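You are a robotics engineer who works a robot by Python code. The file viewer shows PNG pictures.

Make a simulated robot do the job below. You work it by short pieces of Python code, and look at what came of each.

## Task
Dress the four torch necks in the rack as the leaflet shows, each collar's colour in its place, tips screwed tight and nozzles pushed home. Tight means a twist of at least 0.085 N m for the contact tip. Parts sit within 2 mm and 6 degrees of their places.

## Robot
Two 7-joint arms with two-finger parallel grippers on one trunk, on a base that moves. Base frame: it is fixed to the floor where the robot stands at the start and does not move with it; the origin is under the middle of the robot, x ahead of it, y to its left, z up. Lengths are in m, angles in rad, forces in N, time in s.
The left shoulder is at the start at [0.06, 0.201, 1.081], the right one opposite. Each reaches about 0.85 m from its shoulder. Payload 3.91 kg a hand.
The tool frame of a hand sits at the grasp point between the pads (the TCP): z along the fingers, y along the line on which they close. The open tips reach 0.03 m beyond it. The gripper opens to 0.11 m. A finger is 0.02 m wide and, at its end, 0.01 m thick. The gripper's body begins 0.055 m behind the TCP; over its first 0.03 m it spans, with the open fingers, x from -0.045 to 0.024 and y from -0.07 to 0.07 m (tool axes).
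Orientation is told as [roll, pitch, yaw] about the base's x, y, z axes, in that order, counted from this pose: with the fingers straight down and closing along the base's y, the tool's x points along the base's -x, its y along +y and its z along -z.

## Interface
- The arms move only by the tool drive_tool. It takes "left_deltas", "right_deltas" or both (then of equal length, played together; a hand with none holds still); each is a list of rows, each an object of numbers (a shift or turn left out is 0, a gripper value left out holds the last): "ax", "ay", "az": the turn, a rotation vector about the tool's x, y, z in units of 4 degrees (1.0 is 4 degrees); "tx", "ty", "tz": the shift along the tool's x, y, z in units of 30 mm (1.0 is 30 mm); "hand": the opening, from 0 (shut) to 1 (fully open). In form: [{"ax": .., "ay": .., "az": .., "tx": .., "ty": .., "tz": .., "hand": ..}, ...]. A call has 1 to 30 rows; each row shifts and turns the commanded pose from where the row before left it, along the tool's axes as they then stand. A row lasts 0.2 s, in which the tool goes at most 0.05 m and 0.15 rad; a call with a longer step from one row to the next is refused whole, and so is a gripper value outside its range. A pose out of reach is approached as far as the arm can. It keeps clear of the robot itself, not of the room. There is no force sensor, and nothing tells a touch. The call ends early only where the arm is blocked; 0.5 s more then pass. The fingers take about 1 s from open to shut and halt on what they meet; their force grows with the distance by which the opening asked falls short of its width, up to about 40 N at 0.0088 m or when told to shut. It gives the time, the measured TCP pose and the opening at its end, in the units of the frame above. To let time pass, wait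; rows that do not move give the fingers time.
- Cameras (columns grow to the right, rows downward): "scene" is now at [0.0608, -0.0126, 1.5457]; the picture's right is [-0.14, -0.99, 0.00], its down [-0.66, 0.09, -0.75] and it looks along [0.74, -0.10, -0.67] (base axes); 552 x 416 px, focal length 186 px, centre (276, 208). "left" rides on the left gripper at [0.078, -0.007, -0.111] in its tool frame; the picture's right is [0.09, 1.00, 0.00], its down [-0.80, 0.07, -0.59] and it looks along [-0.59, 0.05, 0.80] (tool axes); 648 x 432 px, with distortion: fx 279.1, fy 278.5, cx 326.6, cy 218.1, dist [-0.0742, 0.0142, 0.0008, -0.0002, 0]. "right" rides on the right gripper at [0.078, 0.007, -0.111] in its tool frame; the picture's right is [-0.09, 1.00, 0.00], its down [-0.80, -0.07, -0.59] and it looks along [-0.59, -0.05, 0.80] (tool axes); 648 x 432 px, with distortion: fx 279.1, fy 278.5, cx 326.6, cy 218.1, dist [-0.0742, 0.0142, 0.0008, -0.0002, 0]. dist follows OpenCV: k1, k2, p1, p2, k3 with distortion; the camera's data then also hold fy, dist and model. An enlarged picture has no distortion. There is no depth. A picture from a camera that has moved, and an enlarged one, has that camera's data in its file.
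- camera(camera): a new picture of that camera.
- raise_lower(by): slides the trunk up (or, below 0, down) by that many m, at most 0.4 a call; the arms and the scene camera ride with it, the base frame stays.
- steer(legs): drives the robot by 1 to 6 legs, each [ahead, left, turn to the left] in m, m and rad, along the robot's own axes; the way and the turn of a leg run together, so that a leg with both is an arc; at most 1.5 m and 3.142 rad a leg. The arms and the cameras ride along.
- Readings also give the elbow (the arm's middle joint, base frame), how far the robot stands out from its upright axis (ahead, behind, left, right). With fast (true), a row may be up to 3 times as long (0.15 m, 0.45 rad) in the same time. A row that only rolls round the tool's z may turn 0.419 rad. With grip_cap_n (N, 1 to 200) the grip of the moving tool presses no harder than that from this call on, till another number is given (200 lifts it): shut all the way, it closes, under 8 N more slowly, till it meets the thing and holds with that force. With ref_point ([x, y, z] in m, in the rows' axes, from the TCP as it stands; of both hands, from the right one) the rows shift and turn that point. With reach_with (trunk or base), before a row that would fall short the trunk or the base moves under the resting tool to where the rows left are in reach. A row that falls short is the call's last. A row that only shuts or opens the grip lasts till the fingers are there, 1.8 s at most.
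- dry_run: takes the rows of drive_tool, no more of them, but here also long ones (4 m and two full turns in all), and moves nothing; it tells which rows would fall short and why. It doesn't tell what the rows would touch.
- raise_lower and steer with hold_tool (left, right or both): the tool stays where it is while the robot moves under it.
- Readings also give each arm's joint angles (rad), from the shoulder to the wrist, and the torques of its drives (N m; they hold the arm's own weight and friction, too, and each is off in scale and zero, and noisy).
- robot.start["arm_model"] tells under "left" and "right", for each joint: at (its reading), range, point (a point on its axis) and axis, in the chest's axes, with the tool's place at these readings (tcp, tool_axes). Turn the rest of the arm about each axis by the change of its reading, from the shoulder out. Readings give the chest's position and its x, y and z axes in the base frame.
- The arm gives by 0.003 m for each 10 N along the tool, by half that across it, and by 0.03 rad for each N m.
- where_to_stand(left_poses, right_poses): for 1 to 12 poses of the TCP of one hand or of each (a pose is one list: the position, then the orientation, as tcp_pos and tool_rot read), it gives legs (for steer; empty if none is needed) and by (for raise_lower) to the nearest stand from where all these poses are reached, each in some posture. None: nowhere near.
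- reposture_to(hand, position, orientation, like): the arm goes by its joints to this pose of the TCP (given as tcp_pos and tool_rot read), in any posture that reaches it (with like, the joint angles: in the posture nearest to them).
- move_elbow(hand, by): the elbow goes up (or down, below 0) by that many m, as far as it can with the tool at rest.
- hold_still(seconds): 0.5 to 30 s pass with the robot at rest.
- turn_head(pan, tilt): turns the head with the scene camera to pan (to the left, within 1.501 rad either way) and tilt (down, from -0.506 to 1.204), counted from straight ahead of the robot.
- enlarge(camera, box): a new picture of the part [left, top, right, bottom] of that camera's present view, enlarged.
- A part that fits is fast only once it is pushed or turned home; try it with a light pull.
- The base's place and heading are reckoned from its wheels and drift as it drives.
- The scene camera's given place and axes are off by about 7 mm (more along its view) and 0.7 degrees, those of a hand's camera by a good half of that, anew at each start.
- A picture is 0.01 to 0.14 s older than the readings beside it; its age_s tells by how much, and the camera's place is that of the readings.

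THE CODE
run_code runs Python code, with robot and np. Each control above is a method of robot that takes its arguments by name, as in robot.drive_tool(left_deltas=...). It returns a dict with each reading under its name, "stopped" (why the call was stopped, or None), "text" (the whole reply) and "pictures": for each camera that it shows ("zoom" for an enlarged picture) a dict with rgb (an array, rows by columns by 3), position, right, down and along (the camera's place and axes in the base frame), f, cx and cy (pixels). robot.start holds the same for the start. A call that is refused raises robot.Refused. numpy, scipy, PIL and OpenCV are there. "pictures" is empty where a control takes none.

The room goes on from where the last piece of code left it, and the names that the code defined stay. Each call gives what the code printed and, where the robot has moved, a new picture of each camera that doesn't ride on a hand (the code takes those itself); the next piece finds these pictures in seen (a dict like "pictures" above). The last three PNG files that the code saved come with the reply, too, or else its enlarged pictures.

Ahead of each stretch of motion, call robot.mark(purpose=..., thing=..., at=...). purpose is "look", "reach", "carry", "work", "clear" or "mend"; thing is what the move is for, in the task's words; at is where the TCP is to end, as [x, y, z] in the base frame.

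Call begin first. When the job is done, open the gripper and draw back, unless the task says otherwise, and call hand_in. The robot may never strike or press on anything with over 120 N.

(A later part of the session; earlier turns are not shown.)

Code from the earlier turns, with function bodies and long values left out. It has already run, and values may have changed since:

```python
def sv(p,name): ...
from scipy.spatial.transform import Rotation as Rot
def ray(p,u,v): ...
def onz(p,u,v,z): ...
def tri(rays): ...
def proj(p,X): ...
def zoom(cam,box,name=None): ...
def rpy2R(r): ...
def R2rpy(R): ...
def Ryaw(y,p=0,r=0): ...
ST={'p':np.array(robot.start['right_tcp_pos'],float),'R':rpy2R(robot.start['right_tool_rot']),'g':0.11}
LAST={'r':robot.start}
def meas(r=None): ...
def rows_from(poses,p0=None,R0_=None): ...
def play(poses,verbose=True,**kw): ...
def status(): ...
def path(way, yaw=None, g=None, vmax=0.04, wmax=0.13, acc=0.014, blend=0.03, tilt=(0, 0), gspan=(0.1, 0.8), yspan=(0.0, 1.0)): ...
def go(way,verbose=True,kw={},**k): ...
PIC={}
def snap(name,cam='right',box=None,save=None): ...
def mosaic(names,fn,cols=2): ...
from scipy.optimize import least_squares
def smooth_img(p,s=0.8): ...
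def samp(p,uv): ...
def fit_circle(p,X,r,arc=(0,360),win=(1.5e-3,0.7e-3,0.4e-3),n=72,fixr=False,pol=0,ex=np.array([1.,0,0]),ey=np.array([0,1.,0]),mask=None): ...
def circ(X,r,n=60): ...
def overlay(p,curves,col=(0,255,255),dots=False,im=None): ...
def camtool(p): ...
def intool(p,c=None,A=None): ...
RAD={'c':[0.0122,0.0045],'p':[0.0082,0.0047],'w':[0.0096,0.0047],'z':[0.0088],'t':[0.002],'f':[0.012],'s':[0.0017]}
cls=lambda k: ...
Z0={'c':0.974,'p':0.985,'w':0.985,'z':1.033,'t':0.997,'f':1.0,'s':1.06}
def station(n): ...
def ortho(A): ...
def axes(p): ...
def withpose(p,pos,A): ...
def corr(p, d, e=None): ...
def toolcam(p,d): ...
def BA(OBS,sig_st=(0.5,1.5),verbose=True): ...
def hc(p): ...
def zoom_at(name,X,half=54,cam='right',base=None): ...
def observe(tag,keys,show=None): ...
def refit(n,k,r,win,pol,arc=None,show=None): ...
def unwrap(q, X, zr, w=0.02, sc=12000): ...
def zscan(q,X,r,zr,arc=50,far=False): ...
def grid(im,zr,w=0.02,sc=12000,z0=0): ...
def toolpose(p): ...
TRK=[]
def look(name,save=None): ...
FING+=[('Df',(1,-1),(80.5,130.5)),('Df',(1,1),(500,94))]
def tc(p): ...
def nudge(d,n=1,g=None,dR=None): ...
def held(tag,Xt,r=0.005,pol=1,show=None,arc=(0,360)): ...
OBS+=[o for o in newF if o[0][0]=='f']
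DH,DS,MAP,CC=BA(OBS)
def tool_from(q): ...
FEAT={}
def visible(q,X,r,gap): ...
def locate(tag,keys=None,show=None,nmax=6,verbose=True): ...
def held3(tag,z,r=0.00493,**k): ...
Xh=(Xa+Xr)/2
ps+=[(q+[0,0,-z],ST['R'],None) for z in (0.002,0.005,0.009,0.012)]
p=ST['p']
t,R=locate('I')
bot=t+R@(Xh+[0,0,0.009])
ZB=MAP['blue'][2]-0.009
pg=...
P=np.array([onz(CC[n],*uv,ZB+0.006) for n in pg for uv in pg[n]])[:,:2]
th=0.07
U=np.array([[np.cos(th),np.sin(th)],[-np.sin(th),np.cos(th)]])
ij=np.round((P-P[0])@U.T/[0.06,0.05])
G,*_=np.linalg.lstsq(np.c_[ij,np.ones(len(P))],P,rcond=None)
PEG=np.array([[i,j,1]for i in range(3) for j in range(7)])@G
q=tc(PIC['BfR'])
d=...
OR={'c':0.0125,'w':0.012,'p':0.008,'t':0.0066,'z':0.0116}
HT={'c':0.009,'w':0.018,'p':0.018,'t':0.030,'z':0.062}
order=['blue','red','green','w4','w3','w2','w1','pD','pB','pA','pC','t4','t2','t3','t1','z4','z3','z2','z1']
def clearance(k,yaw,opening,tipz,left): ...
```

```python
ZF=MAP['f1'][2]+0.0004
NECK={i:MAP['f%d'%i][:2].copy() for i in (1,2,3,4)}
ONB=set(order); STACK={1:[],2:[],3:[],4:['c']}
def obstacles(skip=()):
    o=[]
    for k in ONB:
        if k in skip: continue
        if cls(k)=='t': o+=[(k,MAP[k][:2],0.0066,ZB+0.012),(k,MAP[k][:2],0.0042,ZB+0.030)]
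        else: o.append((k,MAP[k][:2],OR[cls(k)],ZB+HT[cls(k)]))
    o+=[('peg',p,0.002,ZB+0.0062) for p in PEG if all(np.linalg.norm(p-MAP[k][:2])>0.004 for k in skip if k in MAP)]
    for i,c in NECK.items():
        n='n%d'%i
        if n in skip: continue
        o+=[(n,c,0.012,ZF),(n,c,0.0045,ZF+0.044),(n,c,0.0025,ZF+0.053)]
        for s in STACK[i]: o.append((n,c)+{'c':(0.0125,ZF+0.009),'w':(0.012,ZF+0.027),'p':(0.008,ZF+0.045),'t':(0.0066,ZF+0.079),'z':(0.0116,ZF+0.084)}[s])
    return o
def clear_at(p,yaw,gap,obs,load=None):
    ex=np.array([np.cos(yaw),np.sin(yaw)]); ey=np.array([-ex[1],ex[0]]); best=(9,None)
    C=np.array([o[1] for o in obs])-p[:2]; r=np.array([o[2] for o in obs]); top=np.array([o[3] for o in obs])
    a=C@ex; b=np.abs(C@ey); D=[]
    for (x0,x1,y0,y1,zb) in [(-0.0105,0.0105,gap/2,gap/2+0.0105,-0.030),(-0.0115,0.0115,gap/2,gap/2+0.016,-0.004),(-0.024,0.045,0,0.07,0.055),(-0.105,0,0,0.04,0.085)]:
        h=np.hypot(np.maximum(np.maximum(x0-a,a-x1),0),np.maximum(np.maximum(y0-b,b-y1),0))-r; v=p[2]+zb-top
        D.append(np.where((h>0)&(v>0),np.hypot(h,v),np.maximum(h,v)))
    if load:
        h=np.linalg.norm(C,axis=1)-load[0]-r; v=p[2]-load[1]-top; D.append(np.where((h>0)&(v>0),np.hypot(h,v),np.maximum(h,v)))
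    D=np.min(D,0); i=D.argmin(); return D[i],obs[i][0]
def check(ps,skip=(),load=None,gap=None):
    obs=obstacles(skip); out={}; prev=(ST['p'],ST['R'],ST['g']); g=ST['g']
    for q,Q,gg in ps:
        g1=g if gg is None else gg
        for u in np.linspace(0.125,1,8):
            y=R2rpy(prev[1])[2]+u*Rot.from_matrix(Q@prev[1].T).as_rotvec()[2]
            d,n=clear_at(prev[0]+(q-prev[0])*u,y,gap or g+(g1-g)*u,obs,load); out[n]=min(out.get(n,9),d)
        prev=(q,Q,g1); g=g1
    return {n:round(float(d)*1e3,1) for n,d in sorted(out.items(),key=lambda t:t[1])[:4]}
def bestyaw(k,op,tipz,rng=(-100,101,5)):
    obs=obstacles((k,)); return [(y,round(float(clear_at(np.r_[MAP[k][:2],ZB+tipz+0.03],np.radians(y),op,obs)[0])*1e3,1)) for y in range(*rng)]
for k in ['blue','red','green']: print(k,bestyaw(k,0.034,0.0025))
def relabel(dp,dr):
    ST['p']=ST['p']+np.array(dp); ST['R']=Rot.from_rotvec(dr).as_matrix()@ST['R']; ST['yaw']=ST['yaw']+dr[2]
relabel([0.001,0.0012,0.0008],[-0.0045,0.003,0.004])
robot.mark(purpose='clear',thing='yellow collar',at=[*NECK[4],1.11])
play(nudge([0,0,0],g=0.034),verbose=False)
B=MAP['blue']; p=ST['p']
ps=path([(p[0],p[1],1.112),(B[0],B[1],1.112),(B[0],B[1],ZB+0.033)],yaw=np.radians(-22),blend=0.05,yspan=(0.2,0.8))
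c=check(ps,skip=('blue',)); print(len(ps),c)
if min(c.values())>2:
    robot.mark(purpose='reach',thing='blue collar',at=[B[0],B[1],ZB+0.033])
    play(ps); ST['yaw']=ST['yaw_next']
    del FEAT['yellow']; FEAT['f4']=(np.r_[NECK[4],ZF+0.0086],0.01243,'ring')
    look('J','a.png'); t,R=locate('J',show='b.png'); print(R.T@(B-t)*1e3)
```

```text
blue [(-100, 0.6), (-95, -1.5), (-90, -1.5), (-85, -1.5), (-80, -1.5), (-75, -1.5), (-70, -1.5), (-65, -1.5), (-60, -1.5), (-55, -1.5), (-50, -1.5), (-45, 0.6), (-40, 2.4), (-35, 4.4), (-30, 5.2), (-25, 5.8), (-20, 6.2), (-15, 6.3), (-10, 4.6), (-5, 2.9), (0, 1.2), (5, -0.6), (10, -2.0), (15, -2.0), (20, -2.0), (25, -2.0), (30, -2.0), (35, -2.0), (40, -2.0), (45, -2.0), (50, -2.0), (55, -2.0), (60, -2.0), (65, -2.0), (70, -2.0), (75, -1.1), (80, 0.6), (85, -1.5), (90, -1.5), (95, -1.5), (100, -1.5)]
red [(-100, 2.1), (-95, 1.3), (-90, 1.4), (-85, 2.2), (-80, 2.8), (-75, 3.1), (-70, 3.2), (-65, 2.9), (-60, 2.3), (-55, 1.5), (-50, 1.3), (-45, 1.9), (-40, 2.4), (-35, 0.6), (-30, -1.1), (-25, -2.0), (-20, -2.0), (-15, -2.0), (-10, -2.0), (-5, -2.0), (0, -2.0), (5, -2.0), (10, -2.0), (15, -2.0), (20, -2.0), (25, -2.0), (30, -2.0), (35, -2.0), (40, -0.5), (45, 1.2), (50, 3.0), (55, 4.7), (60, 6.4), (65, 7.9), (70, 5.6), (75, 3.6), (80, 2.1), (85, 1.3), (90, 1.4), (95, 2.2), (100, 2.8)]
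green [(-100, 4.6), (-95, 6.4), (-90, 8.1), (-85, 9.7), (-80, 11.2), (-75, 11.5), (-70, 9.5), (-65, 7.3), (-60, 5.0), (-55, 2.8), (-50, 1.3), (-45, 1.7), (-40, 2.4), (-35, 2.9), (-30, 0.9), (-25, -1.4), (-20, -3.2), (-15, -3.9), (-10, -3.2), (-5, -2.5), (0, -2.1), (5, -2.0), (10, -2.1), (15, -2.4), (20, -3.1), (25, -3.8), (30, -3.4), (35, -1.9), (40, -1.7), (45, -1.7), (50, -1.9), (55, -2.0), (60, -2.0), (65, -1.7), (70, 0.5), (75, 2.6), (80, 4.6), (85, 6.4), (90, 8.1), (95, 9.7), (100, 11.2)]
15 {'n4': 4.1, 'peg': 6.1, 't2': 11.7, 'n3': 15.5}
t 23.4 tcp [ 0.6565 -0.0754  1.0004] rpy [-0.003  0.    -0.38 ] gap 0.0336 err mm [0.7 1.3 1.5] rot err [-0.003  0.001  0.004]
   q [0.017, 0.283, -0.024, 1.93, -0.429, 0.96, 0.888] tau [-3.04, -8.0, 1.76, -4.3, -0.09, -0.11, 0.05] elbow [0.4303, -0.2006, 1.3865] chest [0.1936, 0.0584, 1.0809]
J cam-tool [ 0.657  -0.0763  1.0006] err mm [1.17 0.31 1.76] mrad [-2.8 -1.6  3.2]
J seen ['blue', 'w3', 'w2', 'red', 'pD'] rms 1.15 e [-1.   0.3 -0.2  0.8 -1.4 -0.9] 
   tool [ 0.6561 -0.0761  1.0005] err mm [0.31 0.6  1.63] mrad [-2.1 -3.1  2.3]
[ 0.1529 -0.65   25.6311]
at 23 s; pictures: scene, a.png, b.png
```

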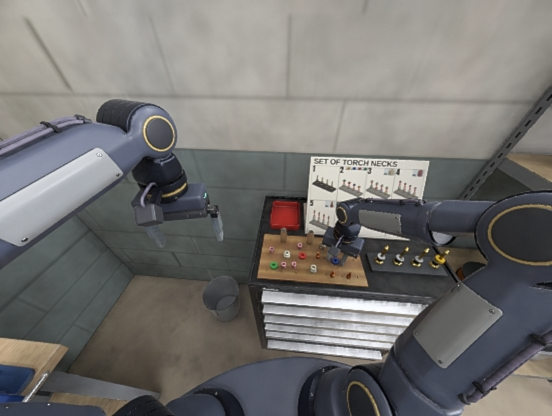

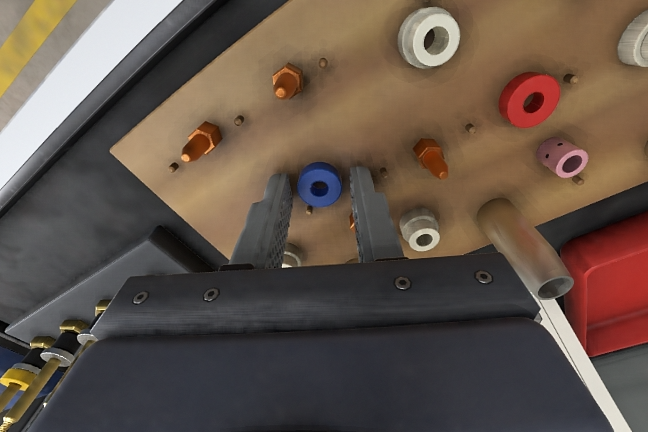

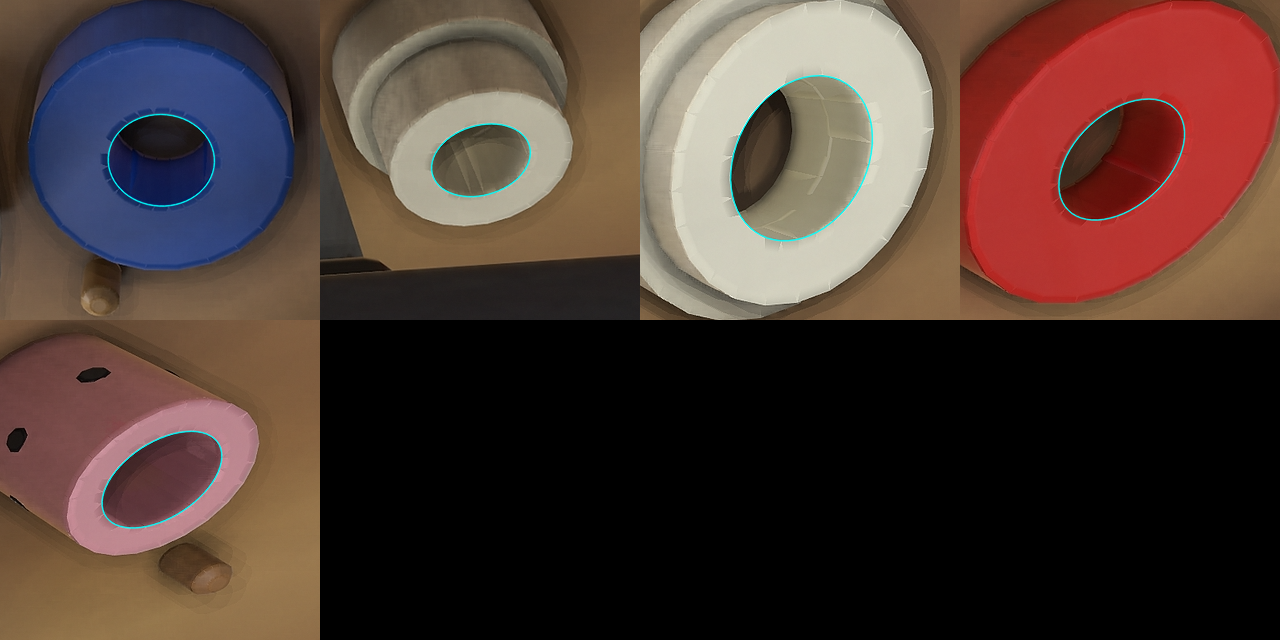

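```python
OBS+=PIC['J']['ob']
ps=nudge([0,0,-0.0017],g=0.030); ps.append((ps[-1][0],ps[-1][1],0.0))
play(ps,grip_cap_n=20)
look('K'); t,R=locate('K',keys=['w3','w2','red','pD'])
zt=float((R.T@(np.r_[t[:2],MAP['blue'][2]]-t))[2]); print('top in tool',zt)
Xa,Xr=held3('K',zt); Xh=(2*Xa+Xr)/3
def carry(k,n,Xh,h,rad,zgap=0.003,ztop=None,yaw=0):
    # Xh: the part's top centre in the tool frame; h: its height
    ONB.discard(k); FEAT.pop(k,None)
    b=Xh+[0,0,h]; Rn=Ryaw(yaw); goal=np.r_[NECK[n],(ztop or ZF+0.053)+zgap]-Rn@b
    zc=max(goal[2]+0.018,max(o[3] for o in obstacles())+0.012+max(b[2],0.03))
    p=ST['p']; ps=path([(p[0],p[1],zc),(goal[0],goal[1],zc),goal],yaw=yaw,blend=0.05,yspan=(0.15,0.8))
    c=check(ps[2:],skip=('n%d'%n,),load=(rad,b[2]),gap=LAST['r']['right_finger_gap']) if False else check(ps,skip=('n%d'%n,),load=(rad,b[2]),gap=LAST['r']['right_finger_gap'])
    print(len(ps),'rows; clearance',c); return ps
ps=carry('blue',3,Xh,0.009,0.0125)
robot.mark(purpose='carry',thing='blue collar',at=[*NECK[3],ZF+0.033])
play(ps); ST['yaw']=ST['yaw_next']
look('L','a.png'); t,R=locate('L',show='b.png'); Xa,Xr=held3('L',zt)
bot=t+R@(Xh+[0,0,0.009]); print('bottom',bot,'off mm',(np.r_[NECK[3],ZF+0.053]-bot)*1e3)
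```

```text
t 24.5 tcp [ 0.6574 -0.0753  0.9982] rpy [-0.003 -0.002 -0.382] gap 0.0235 err mm [1.6 1.4 1. ] rot err [-0.004 -0.001  0.002]
   q [0.017, 0.286, -0.024, 1.932, -0.431, 0.953, 0.888] tau [-3.22, -8.09, 1.98, -4.61, 0.02, -0.01, 0.01] elbow [0.4302, -0.2006, 1.3853] chest [0.1936, 0.0584, 1.0809]
K cam-tool [ 0.6566 -0.0771  0.9997] err mm [ 0.77 -0.49  2.56] mrad [-2.9 -3.   1.8]
K seen ['w3', 'w2', 'red', 'pD'] rms 0.83 e [-0.2  0.7 -1.5  1.5 -2.3  0. ] 
   tool [ 0.6567 -0.0762  0.9984] err mm [0.86 0.4  1.21] mrad [-1.4 -5.3  1.8]
top in tool 0.023508922182641098
held [-0.0129 -0.4777 23.5089] r 5.229 med 0.059
   by size [ 4.5096  0.1481 15.9737]
13 rows; clearance {'peg': 5.3, 't2': 11.6, 'n2': 20.0, 'n1': 21.0}
t 27.5 tcp [ 0.6838 -0.3388  1.0949] rpy [-0.003 -0.002 -0.005] gap 0.0235 err mm [-0.7  1.8  2.1] rot err [-0.003 -0.002 -0.005]
   q [0.421, 0.18, -0.278, 1.454, -0.229, 1.29, -0.353] tau [-2.72, -10.11, 1.18, -5.27, -0.04, -0.13, 0.07] elbow [0.3986, -0.2323, 1.3846] chest [0.1935, 0.058, 1.0809]
L cam-tool [ 0.6852 -0.3387  1.0935] err mm [0.71 1.88 0.78] mrad [-2.5 -2.8 -4. ]
L seen ['f3', 'f2', 'f4', 'f1', 'w4'] rms 0.89 e [-0.4 -2.2 -0.7  5.4  0.5  1.8] 
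   tool [ 0.6848 -0.3402  1.0928] err mm [0.28 0.42 0.01] mrad [ 2.8 -2.4 -2.2]
held [ 0.2124 -0.2579 23.5089] r 4.942 med 0.016
   by size [ 0.3984 -0.2326 23.1982]
bottom [ 0.6833 -0.3403  1.0628] off mm [-0.3543 -0.5046 -3.0062]
at 28 s; pictures: scene, a.png, b.png
```

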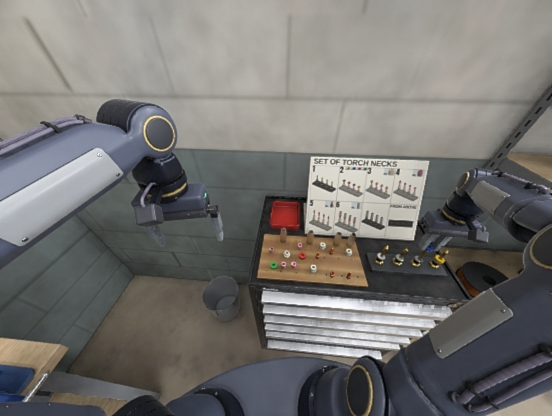

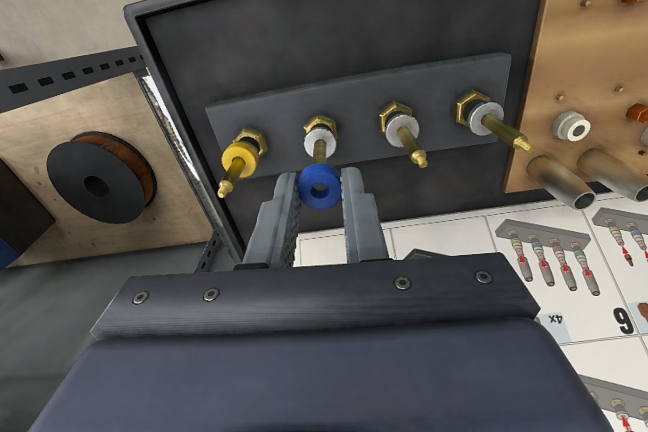

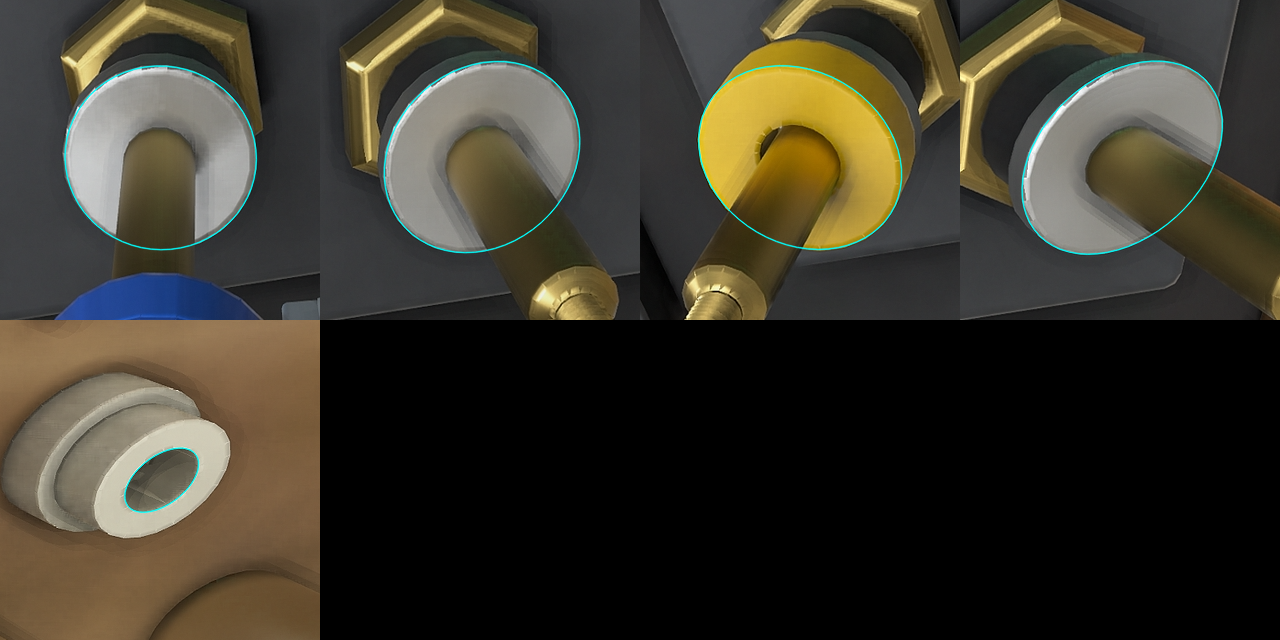

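```python
def fitk(q,X,r,kind,win):
    d=X-q['position']; az=np.degrees(np.arctan2(d[1],d[0]))
    arc={'hole':(0,360),'flange':(az+40,az+320),'ring':(az+60,az+300),'rim':(0,360),'shoulder':(az+50,az+310),'stud':(0,360)}[kind]
    return fit_circle(q,X,r,arc=arc,win=win,pol={'hole':1,'flange':-1,'shoulder':-1}.get(kind,0))
ims=[]
for st,ks in (('F',['s3','s2','s1']),):
    for k in ks:
        q=corr(PIC[st+'_'+k],DH,PIC[st]['e']); n=int(k[1])
        cs=[]
        for kind,z,r in (('shoulder',0.0428,0.00445),('stud',0.0527,0.0016)):
            X=np.r_[NECK[n],ZF+z]; f=fitk(q,X,r,kind,(0.4e-3,0.25e-3)); d=X-q['position']; h=d[:2]/np.linalg.norm(d[:2]); e=(f['X']-X)[:2]
            print(st,k,kind,'r',round(f['r']*1e3,3),'med',round(f['med'],3),'dz',round(float(e@h*abs(d[2])/np.linalg.norm(d[:2]))*1e3,2),'side',round(float(e@[-h[1],h[0]])*1e3,2)); cs.append(circ(f['X'],f['r']))
        ims.append(overlay(q,cs))
t,R=locate('L',keys=['f3','f2','f1','w4'])
for n in (4,2,1):
    q=corr(zoom_at('L_s%d'%n,np.r_[NECK[n],ZF+0.047]),DH,PIC['L']['e']); cs=[]
    for kind,z,r in (('shoulder',0.0428,0.00445),('stud',0.0527,0.0016)):
        X=np.r_[NECK[n],ZF+z]; f=fitk(q,X,r,kind,(0.5e-3,0.25e-3)); d=X-q['position']; h=d[:2]/np.linalg.norm(d[:2]); e=(f['X']-X)[:2]
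        print('L',n,kind,'r',round(f['r']*1e3,3),'med',round(f['med'],3),'dz',round(float(e@h*abs(d[2])/np.linalg.norm(d[:2]))*1e3,2),'side',round(float(e@[-h[1],h[0]])*1e3,2)); cs.append(circ(f['X'],f['r']))
    ims.append(overlay(q,cs))
mosaic(ims,'a.png',3)
```

```text
F s3 shoulder r 4.439 med 0.016 dz -0.36 side -0.04
F s3 stud r 1.494 med 0.014 dz 0.35 side -0.04
F s2 shoulder r 4.446 med 0.015 dz -0.17 side -0.0
F s2 stud r 1.557 med 0.033 dz 0.61 side -0.04
F s1 shoulder r 4.437 med 0.036 dz -0.12 side 0.07
F s1 stud r 1.719 med 0.06 dz 0.25 side 0.01
L seen ['f3', 'f2', 'f1', 'w4'] rms 0.88 e [-0.6 -2.  -0.3  4.4  0.4  0.7] 
   tool [ 0.6845 -0.3402  1.0932] err mm [0.03 0.38 0.4 ] mrad [ 1.8 -2.4 -3.3]
L 4 shoulder r 4.429 med 0.015 dz 0.07 side -0.1
L 4 stud r 1.49 med 0.015 dz 0.7 side -0.16
L 2 shoulder r 4.451 med 0.015 dz -0.42 side -0.25
L 2 stud r 1.706 med 0.047 dz 0.54 side -0.11
L 1 shoulder r 4.414 med 0.016 dz -0.3 side -0.0
L 1 stud r 1.497 med 0.019 dz 0.45 side 0.02
at 28 s; pictures: a.png
```

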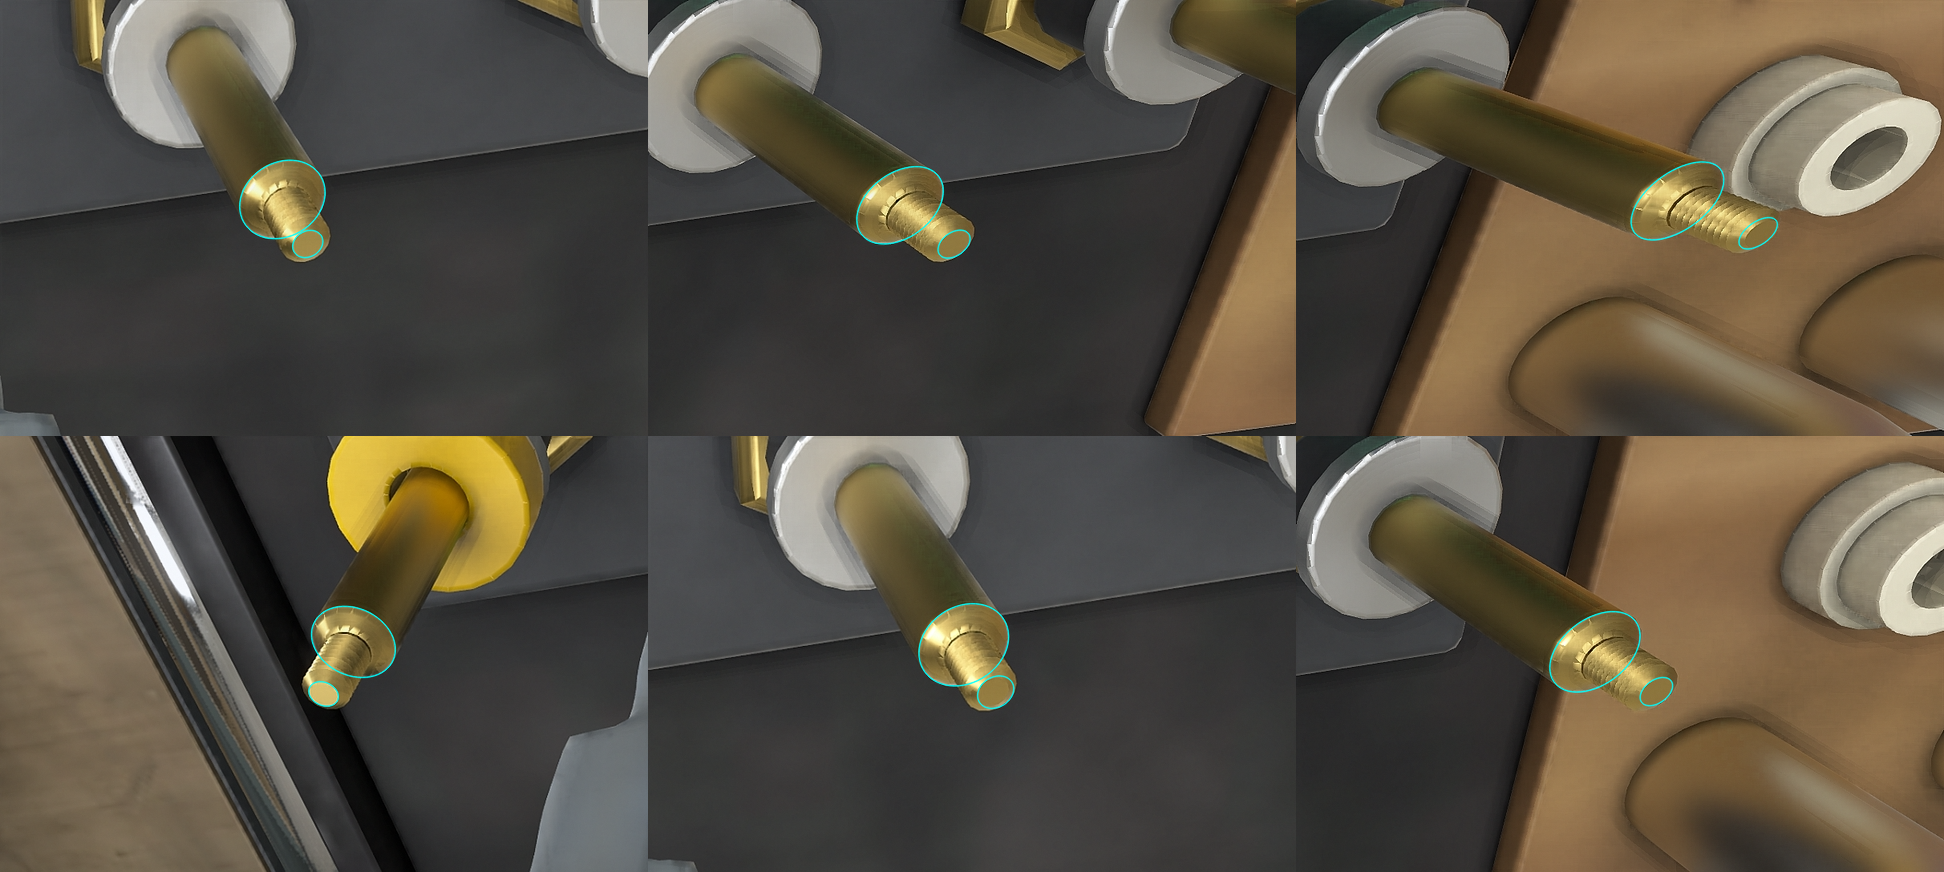

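```python
import inspect
RAD['h']=[0.00444]; Z0['h']=ZF+0.0426
def BA(OBS,sig_st=(0.7,2.0),verbose=True):
    sts=sorted({station(o[1]) for o in OBS if o[1][0]!='S'})
    key=lambda k:'n'+k[1] if k[0] in 'fsh' else k
    objs=sorted({key(o[0]) for o in OBS}); cs=sorted({cls(o[0]) for o in OBS})
    x0=np.zeros(14+6*len(sts)+2*len(objs)+2*len(cs)); io=14+6*len(sts); ic=io+2*len(objs)
    x0[:6]=DH; x0[6:12]=DS
    for i,k in enumerate(objs): x0[io+2*i:io+2*i+2]=MAP[k if k[0]!='n' else 'f'+k[1]][:2]*1e3
    for i,c in enumerate(cs): x0[ic+2*i]=Z0[c]*1e3; x0[ic+2*i+1]=RAD[c][-1]*1e3
    names=sorted({o[1] for o in OBS}); si={n:sts.index(station(n)) for n in names if n[0]!='S'}
    rays=[]
    for k,n,uv,ar,s in OBS: rays.append(((uv[0]-PIC[n]['cx'])/PIC[n]['f'],(uv[1]-PIC[n]['cy'])/PIC[n]['f']))
    rays=np.array(rays); P0=np.array([PIC[o[1]]['position'] for o in OBS]); A0_=np.array([axes(PIC[o[1]]) for o in OBS]); isS=np.array([o[1][0]=='S' for o in OBS])
    st=np.array([si.get(o[1],0) for o in OBS]); oi=np.array([objs.index(key(o[0])) for o in OBS]); ci=np.array([cs.index(cls(o[0])) for o in OBS])
    wt=np.array([PIC[o[1]]['f']/o[4] for o in OBS]); ar=np.array([o[3] if (o[3] is not None and o[1][0]!='S' and cls(o[0]) in 'cpwh') else np.nan for o in OBS]); ha=~np.isnan(ar)
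    def pt(x,k): return np.r_[x[io+2*objs.index(key(k)):][:2],x[ic+2*cs.index(cls(k))]]*1e-3
    def res(x):
        E=x[14:io].reshape(-1,6); d=np.where(isS[:,None],x[6:12],x[:6]); e=np.where(isS[:,None],0,E[st])
        pos=P0+np.einsum('nij,nj->ni',A0_,d[:,:3])*1e-3+e[:,:3]*1e-3
        A=Rot.from_rotvec(e[:,3:]*1e-3).as_matrix()@A0_@Rot.from_rotvec(d[:,3:]*1e-3).as_matrix()
        X=np.c_[x[io:ic].reshape(-1,2)[oi],x[ic::2][ci]]*1e-3; c=np.einsum('nji,nj->ni',A,X-pos)
        out=[x[:3]/4,x[3:6]/7,x[6:9]/8,x[9:12]/12,x[12:14]/0.4,(E[:,:3]/sig_st[0]).ravel(),(E[:,3:]/sig_st[1]).ravel(),((c[:,:2]/c[:,2:]-rays)*wt[:,None]).ravel(),((ar*(pos[:,2]-X[:,2])*1e3-x[ic+1::2][ci])/0.03)[ha]]
        for n,(sx,sy),uv in FING:
            out.append((proj(toolcam(PIC[n],x[:6]),[sx*(0.01+x[12]*1e-3),sy*PIC[n]['gap']/2,0.03+x[13]*1e-3])[0]-uv)/2)
        out.append((x[ic+1::2]-x0[ic+1::2])/5)
        return np.concatenate(out)
    s=least_squares(res,x0,loss='soft_l1',f_scale=1.5); x=s.x
    sd=np.sqrt(np.diag(np.linalg.inv(s.jac.T@s.jac)))
    if verbose:
        print('hand',x[:6],sd[:6]);print('scene',x[6:12]);print('fing',x[12:14],'rms',np.sqrt(np.mean(s.fun**2)))
        for i,t in enumerate(sts): print(t,np.round(x[14+6*i:20+6*i],2))
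        print({c:(float(round(x[ic+2*i],2)),float(round(sd[ic+2*i],1)),float(round(x[ic+2*i+1],3))) for i,c in enumerate(cs)})
    return x[:6],x[6:12],{o[0]:pt(x,o[0]) for o in OBS},{n:(corr(PIC[n],x[6:12]) if n[0]=='S' else corr(PIC[n],x[:6],x[14+6*si[n]:][:6])) for n in names}
for st in 'FL':
    for n in ((3,2,1) if st=='F' else (4,2,1)):
        nm='%s_s%d'%(st,n); q=corr(PIC[nm],DH,PIC[st]['e'])
        for key,kind,z,r in (('h','shoulder',0.0426,0.00444),('s','stud',0.0531,0.0015)):
            X=np.r_[NECK[n],ZF+z]; f=fitk(q,X,r,kind,(0.35e-3,0.2e-3))
            if abs(f['r']/r-1)<0.03: OBS.append((key+str(n),nm,proj(q,f['X'])[0],f['r']/(q['position'][2]-X[2]),0.8))
for st in 'GHKL': OBS+=PIC[st]['ob']
DH,DS,MAP,CC=BA(OBS)
for k in ['f1','f2','f3','f4','s1','h1','blue','red']: print(k,MAP[k])
print(np.linalg.norm(MAP['f1']-MAP['f4'])/3)
```

```text
hand [ 4.2232 -2.2448  0.5753 -1.7582 -1.94    6.8818] [0.259  0.3534 0.4295 1.5484 1.4287 1.2721]
scene [-0.8648 -4.1118 14.047   1.3869 -7.4483 -0.5765]
fing [-0.3664 -0.0268] rms 0.9202300315378008
H[0.5558, -0.1494, 1.2683] [ 0.28 -0.4   0.8  -0.84  0.16  0.98]
H[0.5659, -0.1231, 1.11] [ 0.54 -0.25  0.6  -0.39 -1.3  -1.2 ]
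H[0.569, -0.1256, 1.1104] [-0.6   0.31 -0.01  0.01 -0.4   1.28]
H[0.5691, -0.1267, 1.1557] [ 0.38 -0.29 -0.23 -1.55 -1.42 -0.25]
H[0.5865, -0.042, 1.1097] [ 0.07  0.46 -0.91  0.12 -0.58  0.34]
H[0.587, -0.0413, 1.1107] [-0.79 -0.01  0.19 -0.08 -0.25 -0.82]
H[0.6072, -0.3318, 1.2036] [-1.15 -0.56  0.18  0.13  0.07 -1.11]
H[0.6085, -0.3951, 1.1895] [ 0.23  1.23 -0.87 -0.17  0.01 -1.15]
H[0.6093, -0.3902, 1.2114] [ 1.82 -0.08 -0.19  6.45 15.93  2.15]
H[0.6104, -0.3944, 1.2003] [-0.5  -0.07  0.3  -0.67  0.49 -0.71]
{'c': (975.03, 0.7, 4.948), 'f': (1007.37, 0.6, 12.0), 'h': (1050.39, 0.6, 4.418), 'p': (984.2, 0.7, 4.948), 's': (1060.92, 0.6, 1.7), 't': (995.96, 1.3, 2.0), 'w': (984.05, 0.7, 4.955), 'z': (1027.54, 1.0, 8.8)}
f1 [ 0.6739 -0.2213  1.0074]
f2 [ 0.678  -0.2809  1.0074]
f3 [ 0.6822 -0.3404  1.0074]
f4 [ 0.6864 -0.3999  1.0074]
s1 [ 0.6739 -0.2213  1.0609]
h1 [ 0.6739 -0.2213  1.0504]
blue [ 0.656  -0.0769  0.975 ]
red [0.6598 0.0366 0.975 ]
0.059703008769587666
at 28 s; pictures: none, as the robot has not moved
```

```python
OBS=[o for o in OBS if not o[1].startswith('F_f')]+PIC['F']['ob']
DH,DS,MAP,CC=BA(OBS)
for k in ['f1','f2','f3','f4','s1','h1','blue','red']: print(k,MAP[k])
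print(np.linalg.norm(MAP['f1']-MAP['f4'])/3)
```

```text
hand [ 4.1805 -2.6616  0.5188 -4.3756 -1.5429  5.8441] [0.2441 0.3312 0.4304 1.3316 1.3368 1.234 ]
scene [-1.1383 -3.0255 14.0045  2.5704 -7.4902 -2.0094]
fing [-0.3537 -0.0297] rms 0.5378880896919122
H[0.5558, -0.1494, 1.2683] [ 0.27 -0.38  0.73 -0.72  0.72  1.32]
H[0.5659, -0.1231, 1.11] [ 0.74 -0.21  0.53 -0.52 -1.01 -1.12]
H[0.569, -0.1256, 1.1104] [-0.41  0.35 -0.08 -0.16 -0.15  1.33]
H[0.5691, -0.1267, 1.1557] [ 0.63 -0.33 -0.31 -1.22 -0.5   0.17]
H[0.5865, -0.042, 1.1097] [ 0.19  0.44 -1.04  0.64 -0.63  0.68]
H[0.587, -0.0413, 1.1107] [-0.66 -0.02  0.06  0.44 -0.24 -0.5 ]
H[0.6072, -0.3318, 1.2036] [-0.73 -0.83  0.07  0.91  0.31 -0.62]
H[0.6085, -0.3951, 1.1895] [ 0.54  0.98 -0.76  0.04 -0.39 -0.97]
H[0.6093, -0.3902, 1.2114] [-0.41  0.37  0.14 -0.02  1.23  1.24]
H[0.6104, -0.3944, 1.2003] [-0.22 -0.28  0.45 -0.6   0.07 -0.57]
{'c': (974.84, 0.7, 4.945), 'f': (1007.18, 0.6, 12.0), 'h': (1050.01, 0.6, 4.426), 'p': (983.98, 0.7, 4.946), 's': (1060.61, 0.6, 1.7), 't': (995.74, 1.3, 2.0), 'w': (983.79, 0.7, 4.954), 'z': (1027.5, 1.0, 8.8)}
f1 [ 0.6742 -0.2213  1.0072]
f2 [ 0.6785 -0.281   1.0072]
f3 [ 0.6828 -0.3406  1.0072]
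f4 [ 0.687  -0.4002  1.0072]
s1 [ 0.6742 -0.2213  1.0606]
h1 [ 0.6742 -0.2213  1.05  ]
blue [ 0.6561 -0.0768  0.9748]
red [0.6598 0.0366 0.9748]
0.059778755439844705
at 28 s; pictures: none, as the robot has not moved
```

```python
ZF=MAP['f1'][2]+0.0004; ZB=MAP['blue'][2]-0.009; ZS=MAP['s1'][2]; ZH=MAP['h1'][2]
NECK={i:MAP['f%d'%i][:2].copy() for i in (1,2,3,4)}
FEAT={}
for k in ONB:
    if cls(k) in 'cpw': FEAT[k]=(MAP[k].copy(),0.004947,'hole')
for i in NECK:
    FEAT['h%d'%i]=(np.r_[NECK[i],ZH],0.00443,'shoulder'); FEAT['s%d'%i]=(np.r_[NECK[i],ZS],0.001495,'stud')
    if i!=4: FEAT['f%d'%i]=(MAP['f%d'%i].copy(),0.01185,'flange')
def locate(tag,keys=None,show=None,nmax=9,verbose=True,excl=()):
    p=PIC['cur']; q0=hc(p); t0,_=toolpose(p)
    keys=keys or sorted([k for k in FEAT if k not in excl and visible(q0,FEAT[k][0],FEAT[k][1],0)],key=lambda k:np.linalg.norm((FEAT[k][0]-t0)[:2]))[:nmax]
    pics={k:zoom_at(tag+'_'+k,FEAT[k][0]) for k in keys}; e=np.zeros(6)
    for it in range(3):
        ob=[];ims=[]
        for k in keys:
            X,r,kind=FEAT[k]; q=corr(pics[k],DH,e); d=X-q['position']
            if kind=='stud' and it==0: continue
            win=(2.5e-3,1.2e-3,0.7e-3,0.35e-3) if it==0 else ((0.7e-3,0.35e-3) if it==1 else (0.35e-3,0.25e-3))
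            f=fitk(q,X,r,kind,(0.3e-3,0.2e-3) if kind=='stud' else win)
            if f is None: continue
            ok=f['med']<(0.03 if kind=='stud' else 0.05) and abs(f['r']/r-1)<0.025 and (it<2 or np.linalg.norm(f['X']-X)<0.0007)
            uv=proj(q,f['X'])[0]
            if ok: ob.append((k,uv,f['r']/abs(d[2]),f['med']))
            if it==2 and show:
                im=overlay(q,[circ(f['X'],f['r'])],col=(0,255,255) if ok else (255,0,0)); u=int(np.clip(uv[0]-160,0,328)); v=int(np.clip(uv[1]-160,0,im.shape[0]-320)); ims.append(im[v:v+320,u:u+320])
        def res(e):
            out=[e[:3]/0.8,e[3:]/1.5]
            for k,uv,ar,_ in ob:
                q=corr(pics[k],DH,e); X,r,kind=FEAT[k]
                out.append((proj(q,X)[0]-uv)/1.0); out.append([(ar*(q['position'][2]-X[2])/r-1)/{'hole':0.004,'stud':0.03}.get(kind,0.008)])
            return np.concatenate(out)
        s=least_squares(res,e,loss='soft_l1'); e=s.x
    if show and ims: mosaic(ims,show,4)
    q=corr(p,DH,e); t,R=tool_from(q); p['e']=e; p['t']=t; p['Rt']=R; p['ob']=[(o[0],tag+'_'+o[0],o[1],o[2],0.8) for o in ob]
    TRK[-1].update(tv=t,Rv=R)
    if verbose: print(tag,'seen',[o[0] for o in ob],'rms',round(float(np.sqrt(np.mean(s.fun[6:]**2))),2) if ob else None,'e',np.round(e,1),'\n   tool',t,'err mm',np.round((t-ST['p'])*1e3,2),'mrad',np.round(Rot.from_matrix(R@ST['R'].T).as_rotvec()*1e3,1))
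    return t,R
def held3(tag,z,r=0.004947,x=0.0,show=None,pol=1):
    b=tc(PIC['cur']); X0=np.array([x,0,z]); uv=proj(b,X0)[0]
    q=tc(snap(tag+'_held',box=[uv[0]-54,uv[1]-36,uv[0]+54,uv[1]+36])); best=None
    for dx in (0,-1e-3,1e-3,-2e-3,2e-3):
        f=fit_circle(q,X0+[dx,0,0],r,win=(0.9e-3,0.5e-3),pol=pol,fixr=True); f=f and fit_circle(q,f['X'],r,win=(0.35e-3,0.25e-3),pol=pol)
        if f:
            sc=f['med']+abs(f['r']-r)*300
            if best is None or sc<best[0]: best=(sc,f)
    f=best[1]; o=q['position']; Xr=o+(f['X']-o)*r/f['r']
    PIC['heldim']=dict(rgb=overlay(q,[circ(f['X'],f['r'])]))
    if show: sv(PIC['heldim'],show)
    print('held',np.round(f['X']*1e3,2),'by size',np.round(Xr*1e3,2),'med',round(f['med'],3))
    return f['X'],Xr
def look(name,save=None):
    p=snap(name,save=save); PIC['cur']=p; t,R=toolpose(p)
    TRK.append(dict(name=name,cmd=ST['p'].copy(),Rc=ST['R'].copy(),t=t,R=R,tcp=p['tcp'],Rm=p['R'],q=LAST['r']['right_joint angles'],tau=LAST['r']['right_joint torques']))
    return p
def status():
    r=LAST['r']; print('t',r['time'],'tcp',r['right_tcp_pos'],'gap',r['right_finger_gap'],'q',r['right_joint angles'],'tau',r['right_joint torques'])
def offset(t,R,Xh,h,n):
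    bot=t+R@(Xh+[0,0,h]); d=NECK[n]-bot[:2]; print('   bottom over flange mm',round((bot[2]-ZF)*1e3,2),'to go xy mm',np.round(d*1e3,2)); return d,bot[2]
look('L2'); t,R=locate('L2',excl=('h3','s3')); Xa,Xr=held3('L2',0.0235); Xh=(2*Xa+Xr)/3
d,zb=offset(t,R,Xh,0.009,3)
def down(d,dz,lead=0.001,v=0.004):
    ps=nudge([d[0],d[1],-lead]); q=ps[-1][0]; L=dz-lead; n=max(2,int(np.ceil(L/v*1.3)))
    for k in range(1,n+1):
        u=k/n; u=0.5*u+0.5*u*u*(3-2*u); ps.append((q+[0,0,-L*u],ST['R'],None))
    return ps
play(down(d,zb-(ZH+0.003)))
look('M'); t,R=locate('M',excl=('h3','s3')); Xa,Xr=held3('M',0.0235,show='a.png'); d,zb=offset(t,R,Xh,0.009,3)
```

```text
L2 seen ['f3', 'h2', 's2', 'f2', 'h4', 's4', 'h1', 's1', 'f1'] rms 0.37 e [-0.7 -0.6  0.   0.   0.2 -1.1] 
   tool [ 0.6844 -0.3394  1.0935] err mm [-0.07  1.21  0.78] mrad [-2.5 -2.7 -5.1]
held [ 0.21 -0.24 23.5 ] by size [ 0.07 -0.26 23.74] med 0.014
   bottom over flange mm 53.38 to go xy mm [-1.54 -0.87]
t 28.7 tcp [0.6822, -0.3411, 1.087] gap 0.0235 q [0.428, 0.183, -0.281, 1.471, -0.227, 1.267, -0.358] tau [-2.89, -10.4, 1.17, -5.55, -0.06, -0.1, 0.05]
M seen ['f3', 'h4', 's4', 'h2', 'f2', 'h1', 's1', 'f1'] rms 0.38 e [-1.2  0.6 -0.7  0.2 -0.1  0.6] 
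   tool [ 0.6827 -0.3405  1.086 ] err mm [-0.23  0.92  1.18] mrad [-2.5 -1.9 -5.5]
held [ 0.23 -0.24 23.5 ] by size [ 0.04 -0.26 23.81] med 0.015
   bottom over flange mm 45.84 to go xy mm [0.19 0.29]
at 29 s; pictures: scene, a.png
```

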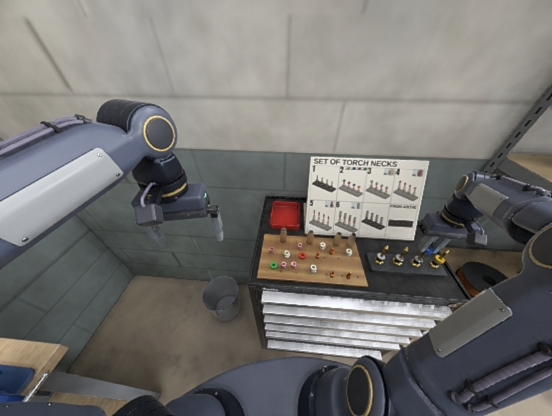

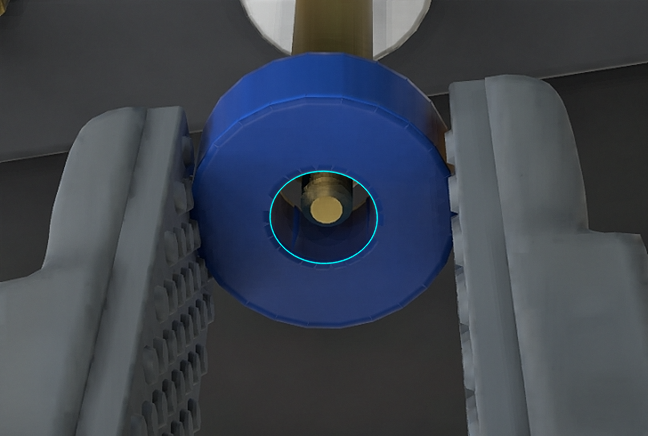

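```python
def slide(d,dz,slow=0.008):
    # first gently over the shoulder, then on down the pin
    p=ST['p']+[d[0],d[1],0]; zs=[0.001,0.003,0.0055,0.0085]; z=zs[-1]
    while z<dz-1e-6:
        rem=dz-z; z+=rem if rem<0.0025 else min(0.008,max(rem*0.55,0.002),(zs[-1]-zs[-2])*1.6); zs.append(z)
    return [(p+[0,0,-z],ST['R'],None) for z in zs if z<=dz+1e-6]
FEAT.pop('f3')
play(slide(d,zb-ZF-0.0003))
look('N'); t,R=locate('N',excl=('h3',)); d,zb=offset(t,R,Xh,0.009,3); snap('Nz',box=[266,140,374,212],save='a.png')
def reach(k,yaw,op,tipz,n,zc=None,blend=0.05):
    X=MAP[k]; p=ST['p']; zc=zc or max(o[3] for o in obstacles())+0.021+0.03
    ps=path([(p[0],p[1],zc),(X[0],X[1],zc),(X[0],X[1],ZB+tipz+0.03)],yaw=np.radians(yaw),blend=blend,yspan=(0.2,0.8),g=op,gspan=(0.25,0.6))
    c=check(ps,skip=(k,)); print(len(ps),'rows; clearance',c); return ps,min(c.values())
if abs(zb-ZF)<0.0015:
    robot.mark(purpose='clear',thing='blue collar',at=[*NECK[3],1.11]); play(nudge([0,0,0],g=0.034),verbose=False); STACK[3].append('c')
    ps,c=reach('red',64,0.034,0.0015,3)
    if c>2:
        robot.mark(purpose='reach',thing='red collar',at=[*MAP['red'][:2],ZB+0.032]); play(ps); ST['yaw']=ST['yaw_next']
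        look('O','b.png'); t,R=locate('O'); print(R.T@(MAP['red']-t)*1e3)
```

```text
t 31.2 tcp [0.6839, -0.3404, 1.0406] gap 0.0223 q [0.456, 0.237, -0.291, 1.548, -0.211, 1.134, -0.367] tau [-2.49, -10.53, 1.03, -5.04, 0.0, -0.11, 0.01]
N seen ['s3', 'h2', 's2', 'f2', 'h4', 's4', 'h1', 's1', 'f1'] rms 0.39 e [-0.2 -0.5 -0.2 -0.7 -0.2  1.1] 
   tool [ 0.6842 -0.3406  1.0404] err mm [1.05 0.6  1.12] mrad [-2.  -0.1 -5.8]
   bottom over flange mm 0.24 to go xy mm [-1.22  0.3 ]
22 rows; clearance {'n3': 3.9, 'peg': 7.6, 'pD': 8.3, 'n2': 17.1}
t 36.8 tcp [0.6598, 0.0377, 0.9971] gap 0.0337 q [-0.093, 0.475, 0.171, 1.806, -0.503, 1.018, -0.274] tau [-3.73, -9.76, 2.15, -3.99, 0.11, -0.12, 0.0]
O seen ['red', 'pB', 'w2', 'pA', 'w3'] rms 0.54 e [ 0.1 -0.   0.9 -0.4 -1.8  0.7] 
   tool [0.6609 0.0352 0.9985] err mm [ 1.09 -1.38  1.19] mrad [-4.9 -3.  -1.5]
[-0.8306  1.7032 23.6791]
at 37 s; pictures: scene, a.png, b.png
```

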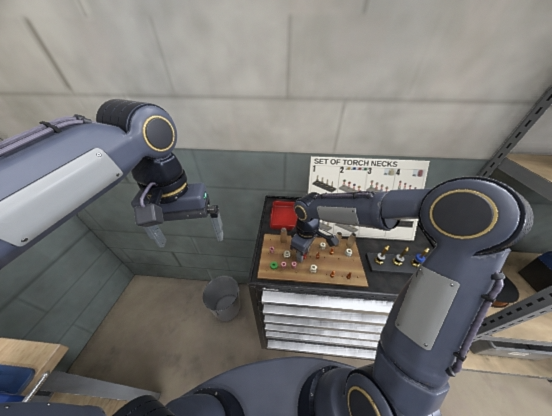

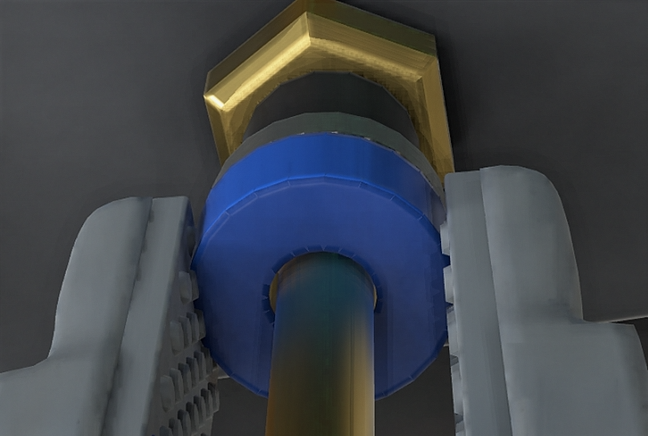

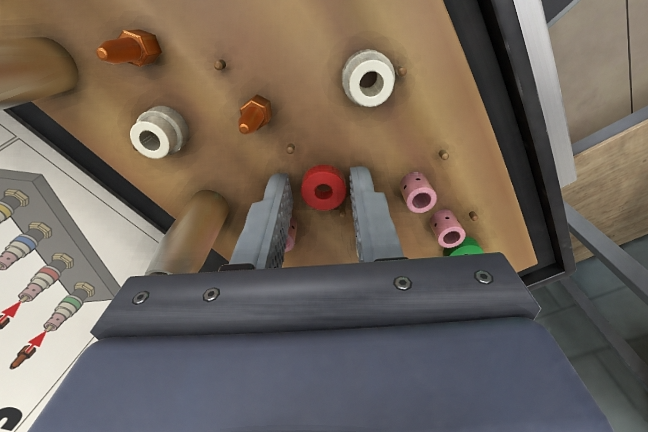

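```python
CNT=[0]
def tag(): CNT[0]+=1; return 'T%03d'%CNT[0]
H={}
def grip(k,t,R,want,cap=20,pre=None,r=0.004947):
    # want: the part's top, along the fingers, once gripped
    v=R.T@(MAP[k]-t); d=R@np.array([v[0] if abs(v[0])>0.001 else 0,v[1],v[2]-want if abs(v[2]-want)>0.0008 else 0])
    ps=nudge(d,g=pre); ps.append((ps[-1][0],ps[-1][1],0.0)); play(ps,grip_cap_n=cap)
    n=tag(); look(n); t,R=locate(n,excl=(k,)); zt=float(t[2]-MAP[k][2])
    Xa,Xr=held3(n,zt,r=r); H.update(k=k,zt=zt,X=(2*Xa+Xr)/3 if np.linalg.norm(Xa-Xr)<0.0015 else Xa,h=HT[cls(k)])
def measure(n,show=None,save=None,excl=()):
    g=tag(); look(g,save); t,R=locate(g,excl=('h%d'%n,'s%d'%n)+tuple(excl)); Xa,Xr=held3(g,H['zt'],x=H['X'][0],show=show)
    if np.linalg.norm(Xa-Xr)<0.0015: H['X']=(2*Xa+Xr)/3
    return offset(t,R,H['X'],H['h'],n)
def to_stud(k,n,name):
    ps=carry(k,n,H['X'],H['h'],OR[cls(k)])
    robot.mark(purpose='carry',thing=name,at=[*NECK[n],ZF+H['X'][2]+H['h']+{'c':0,'w':0.009,'p':0.027}[cls(k)]])
    play(ps); ST['yaw']=ST['yaw_next']
    d,zb=measure(n); assert np.linalg.norm(d)<0.005 and abs(zb-ZS-0.003)<0.003
    play(down(d,zb-(ZH+0.003)),verbose=False)
    return measure(n,show='a.png')
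grip('red',t,R,0.0235,pre=0.031)
d,zb=to_stud('red',2,'red collar')
```

```text
t 37.9 tcp [0.6581, 0.0386, 0.9983] gap 0.024 q [-0.098, 0.469, 0.173, 1.817, -0.506, 1.009, -0.265] tau [-4.24, -9.49, 2.02, -3.98, -0.03, -0.16, 0.05]
T001 seen ['pB', 'w2', 'pA', 'w3'] rms 0.42 e [-0.  -0.7  0.9 -0.1 -1.1  0.4] 
   tool [0.6581 0.0366 0.9985] err mm [-0.12 -0.79  1.22] mrad [ -2.3 -10.1  -0.3]
held [-0.85 -0.28 23.71] by size [-1.62 -0.38 24.98] med 0.021
20 rows; clearance {'peg': 5.3, 'pD': 9.8, 'n1': 20.7, 'z2': 38.6}
t 42.3 tcp [0.676, -0.2794, 1.0979] gap 0.0238 q [0.304, 0.115, -0.225, 1.578, -0.288, 1.278, -0.173] tau [-2.47, -8.81, 1.42, -5.22, -0.06, -0.12, 0.07]
T002 seen ['f2', 'h1', 's1', 'f1', 'h3', 's3', 'h4', 's4', 'w4'] rms 0.38 e [ 0.9 -0.1 -0.2  0.5 -0.3  0.8] 
   tool [ 0.677  -0.2805  1.0972] err mm [-0.36  0.17  0.53] mrad [ 0.2 -3.1 -2.4]
held [-0.95 -0.24 23.71] by size [-0.63 -0.19 23.18] med 0.012
   bottom over flange mm 57.13 to go xy mm [ 0.52 -0.27]
T003 seen ['f2', 'h3', 's3', 'h1', 's1', 'f1', 'h4', 's4', 'w4'] rms 0.46 e [ 0.8  0.1 -0.4  0.1 -0.8  0.3] 
   tool [ 0.6779 -0.282   1.0868] err mm [-0.07 -1.05  1.79] mrad [ 0.4 -3.  -3. ]
held [-0.93 -0.26 23.71] by size [-0.72 -0.23 23.36] med 0.016
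   bottom over flange mm 46.62 to go xy mm [-0.3   1.25]
at 44 s; pictures: scene, a.png
```

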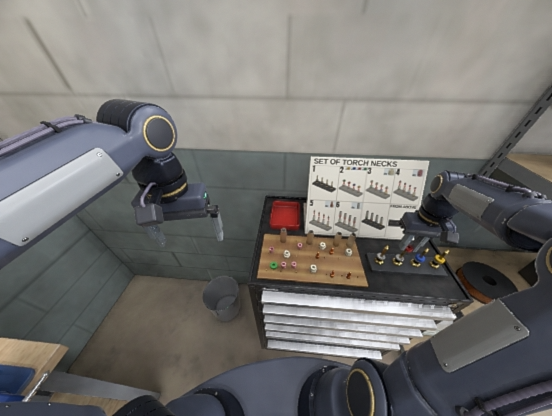

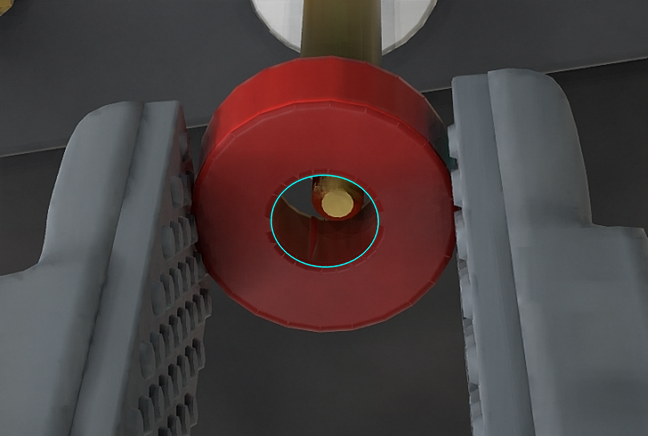

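```python
def seat(n,d,zb,zseat,save='a.png'):
    FEAT.pop('f%d'%n,None)
    play(slide(d,zb-zseat-0.0003))
    g=tag(); look(g); t,R=locate(g,excl=('h%d'%n,)); d,zb=offset(t,R,H['X'],H['h'],n); snap(g+'z',box=[254,130,386,218],save=save)
    return zb-zseat
def leave(n,name,op):
    robot.mark(purpose='clear',thing=name,at=[*NECK[n],1.11]); play(nudge([0,0,0],g=op),verbose=False); STACK[n].append(cls(H['k']))
def fetch(k,name,yaw,op,tipz,save='b.png',**kw):
    ps,c=reach(k,yaw,op,tipz,0,**kw); assert c>2
    robot.mark(purpose='reach',thing=name,at=[*MAP[k][:2],ZB+tipz+0.03]); play(ps); ST['yaw']=ST['yaw_next']
    g=tag(); look(g,save); t,R=locate(g); print('   part top in tool mm',R.T@(MAP[k]-t)*1e3); return t,R
e=seat(2,d,zb,ZF); assert abs(e)<0.0015
leave(2,'red collar',0.034)
t,R=fetch('green','green collar',-70,0.034,0.0015)
```

```text
t 46.3 tcp [0.677, -0.279, 1.0418] gap 0.0238 q [0.337, 0.178, -0.246, 1.684, -0.281, 1.1, -0.175] tau [-3.39, -7.7, 2.32, -4.11, 0.7, 0.28, 0.04]
T004 seen ['s2', 'h1', 's1', 'f1', 'h3', 's3', 'h4', 's4', 'w4'] rms 0.4 e [ 0.9 -1.  -0.6 -1.1 -0.1  2. ] 
   tool [ 0.6777 -0.28    1.0408] err mm [ 0.03 -0.34  2.11] mrad [-2.8 -6.8 -2.9]
   bottom over flange mm 0.63 to go xy mm [-0.22 -0.61]
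24 rows; clearance {'n2': 3.2, 'peg': 9.2, 'pA': 15.7, 'n1': 16.3}
t 52.3 tcp [0.606, 0.1323, 0.997] gap 0.0339 q [-0.41, 0.569, 0.098, 1.798, -0.44, 0.995, 2.295] tau [-4.56, -10.55, 1.83, -4.24, 0.11, 0.01, 0.05]
T005 seen ['green', 'pA', 'pC'] rms 0.67 e [-0.5  0.7  0.  -0.6 -0.3 -0.5] 
   tool [0.6064 0.1313 0.9984] err mm [0.61 0.51 1.06] mrad [-4.7 -5.2 -3.2]
   part top in tool mm [-0.127  -0.826  23.5588]
at 52 s; pictures: scene, a.png, b.png
```

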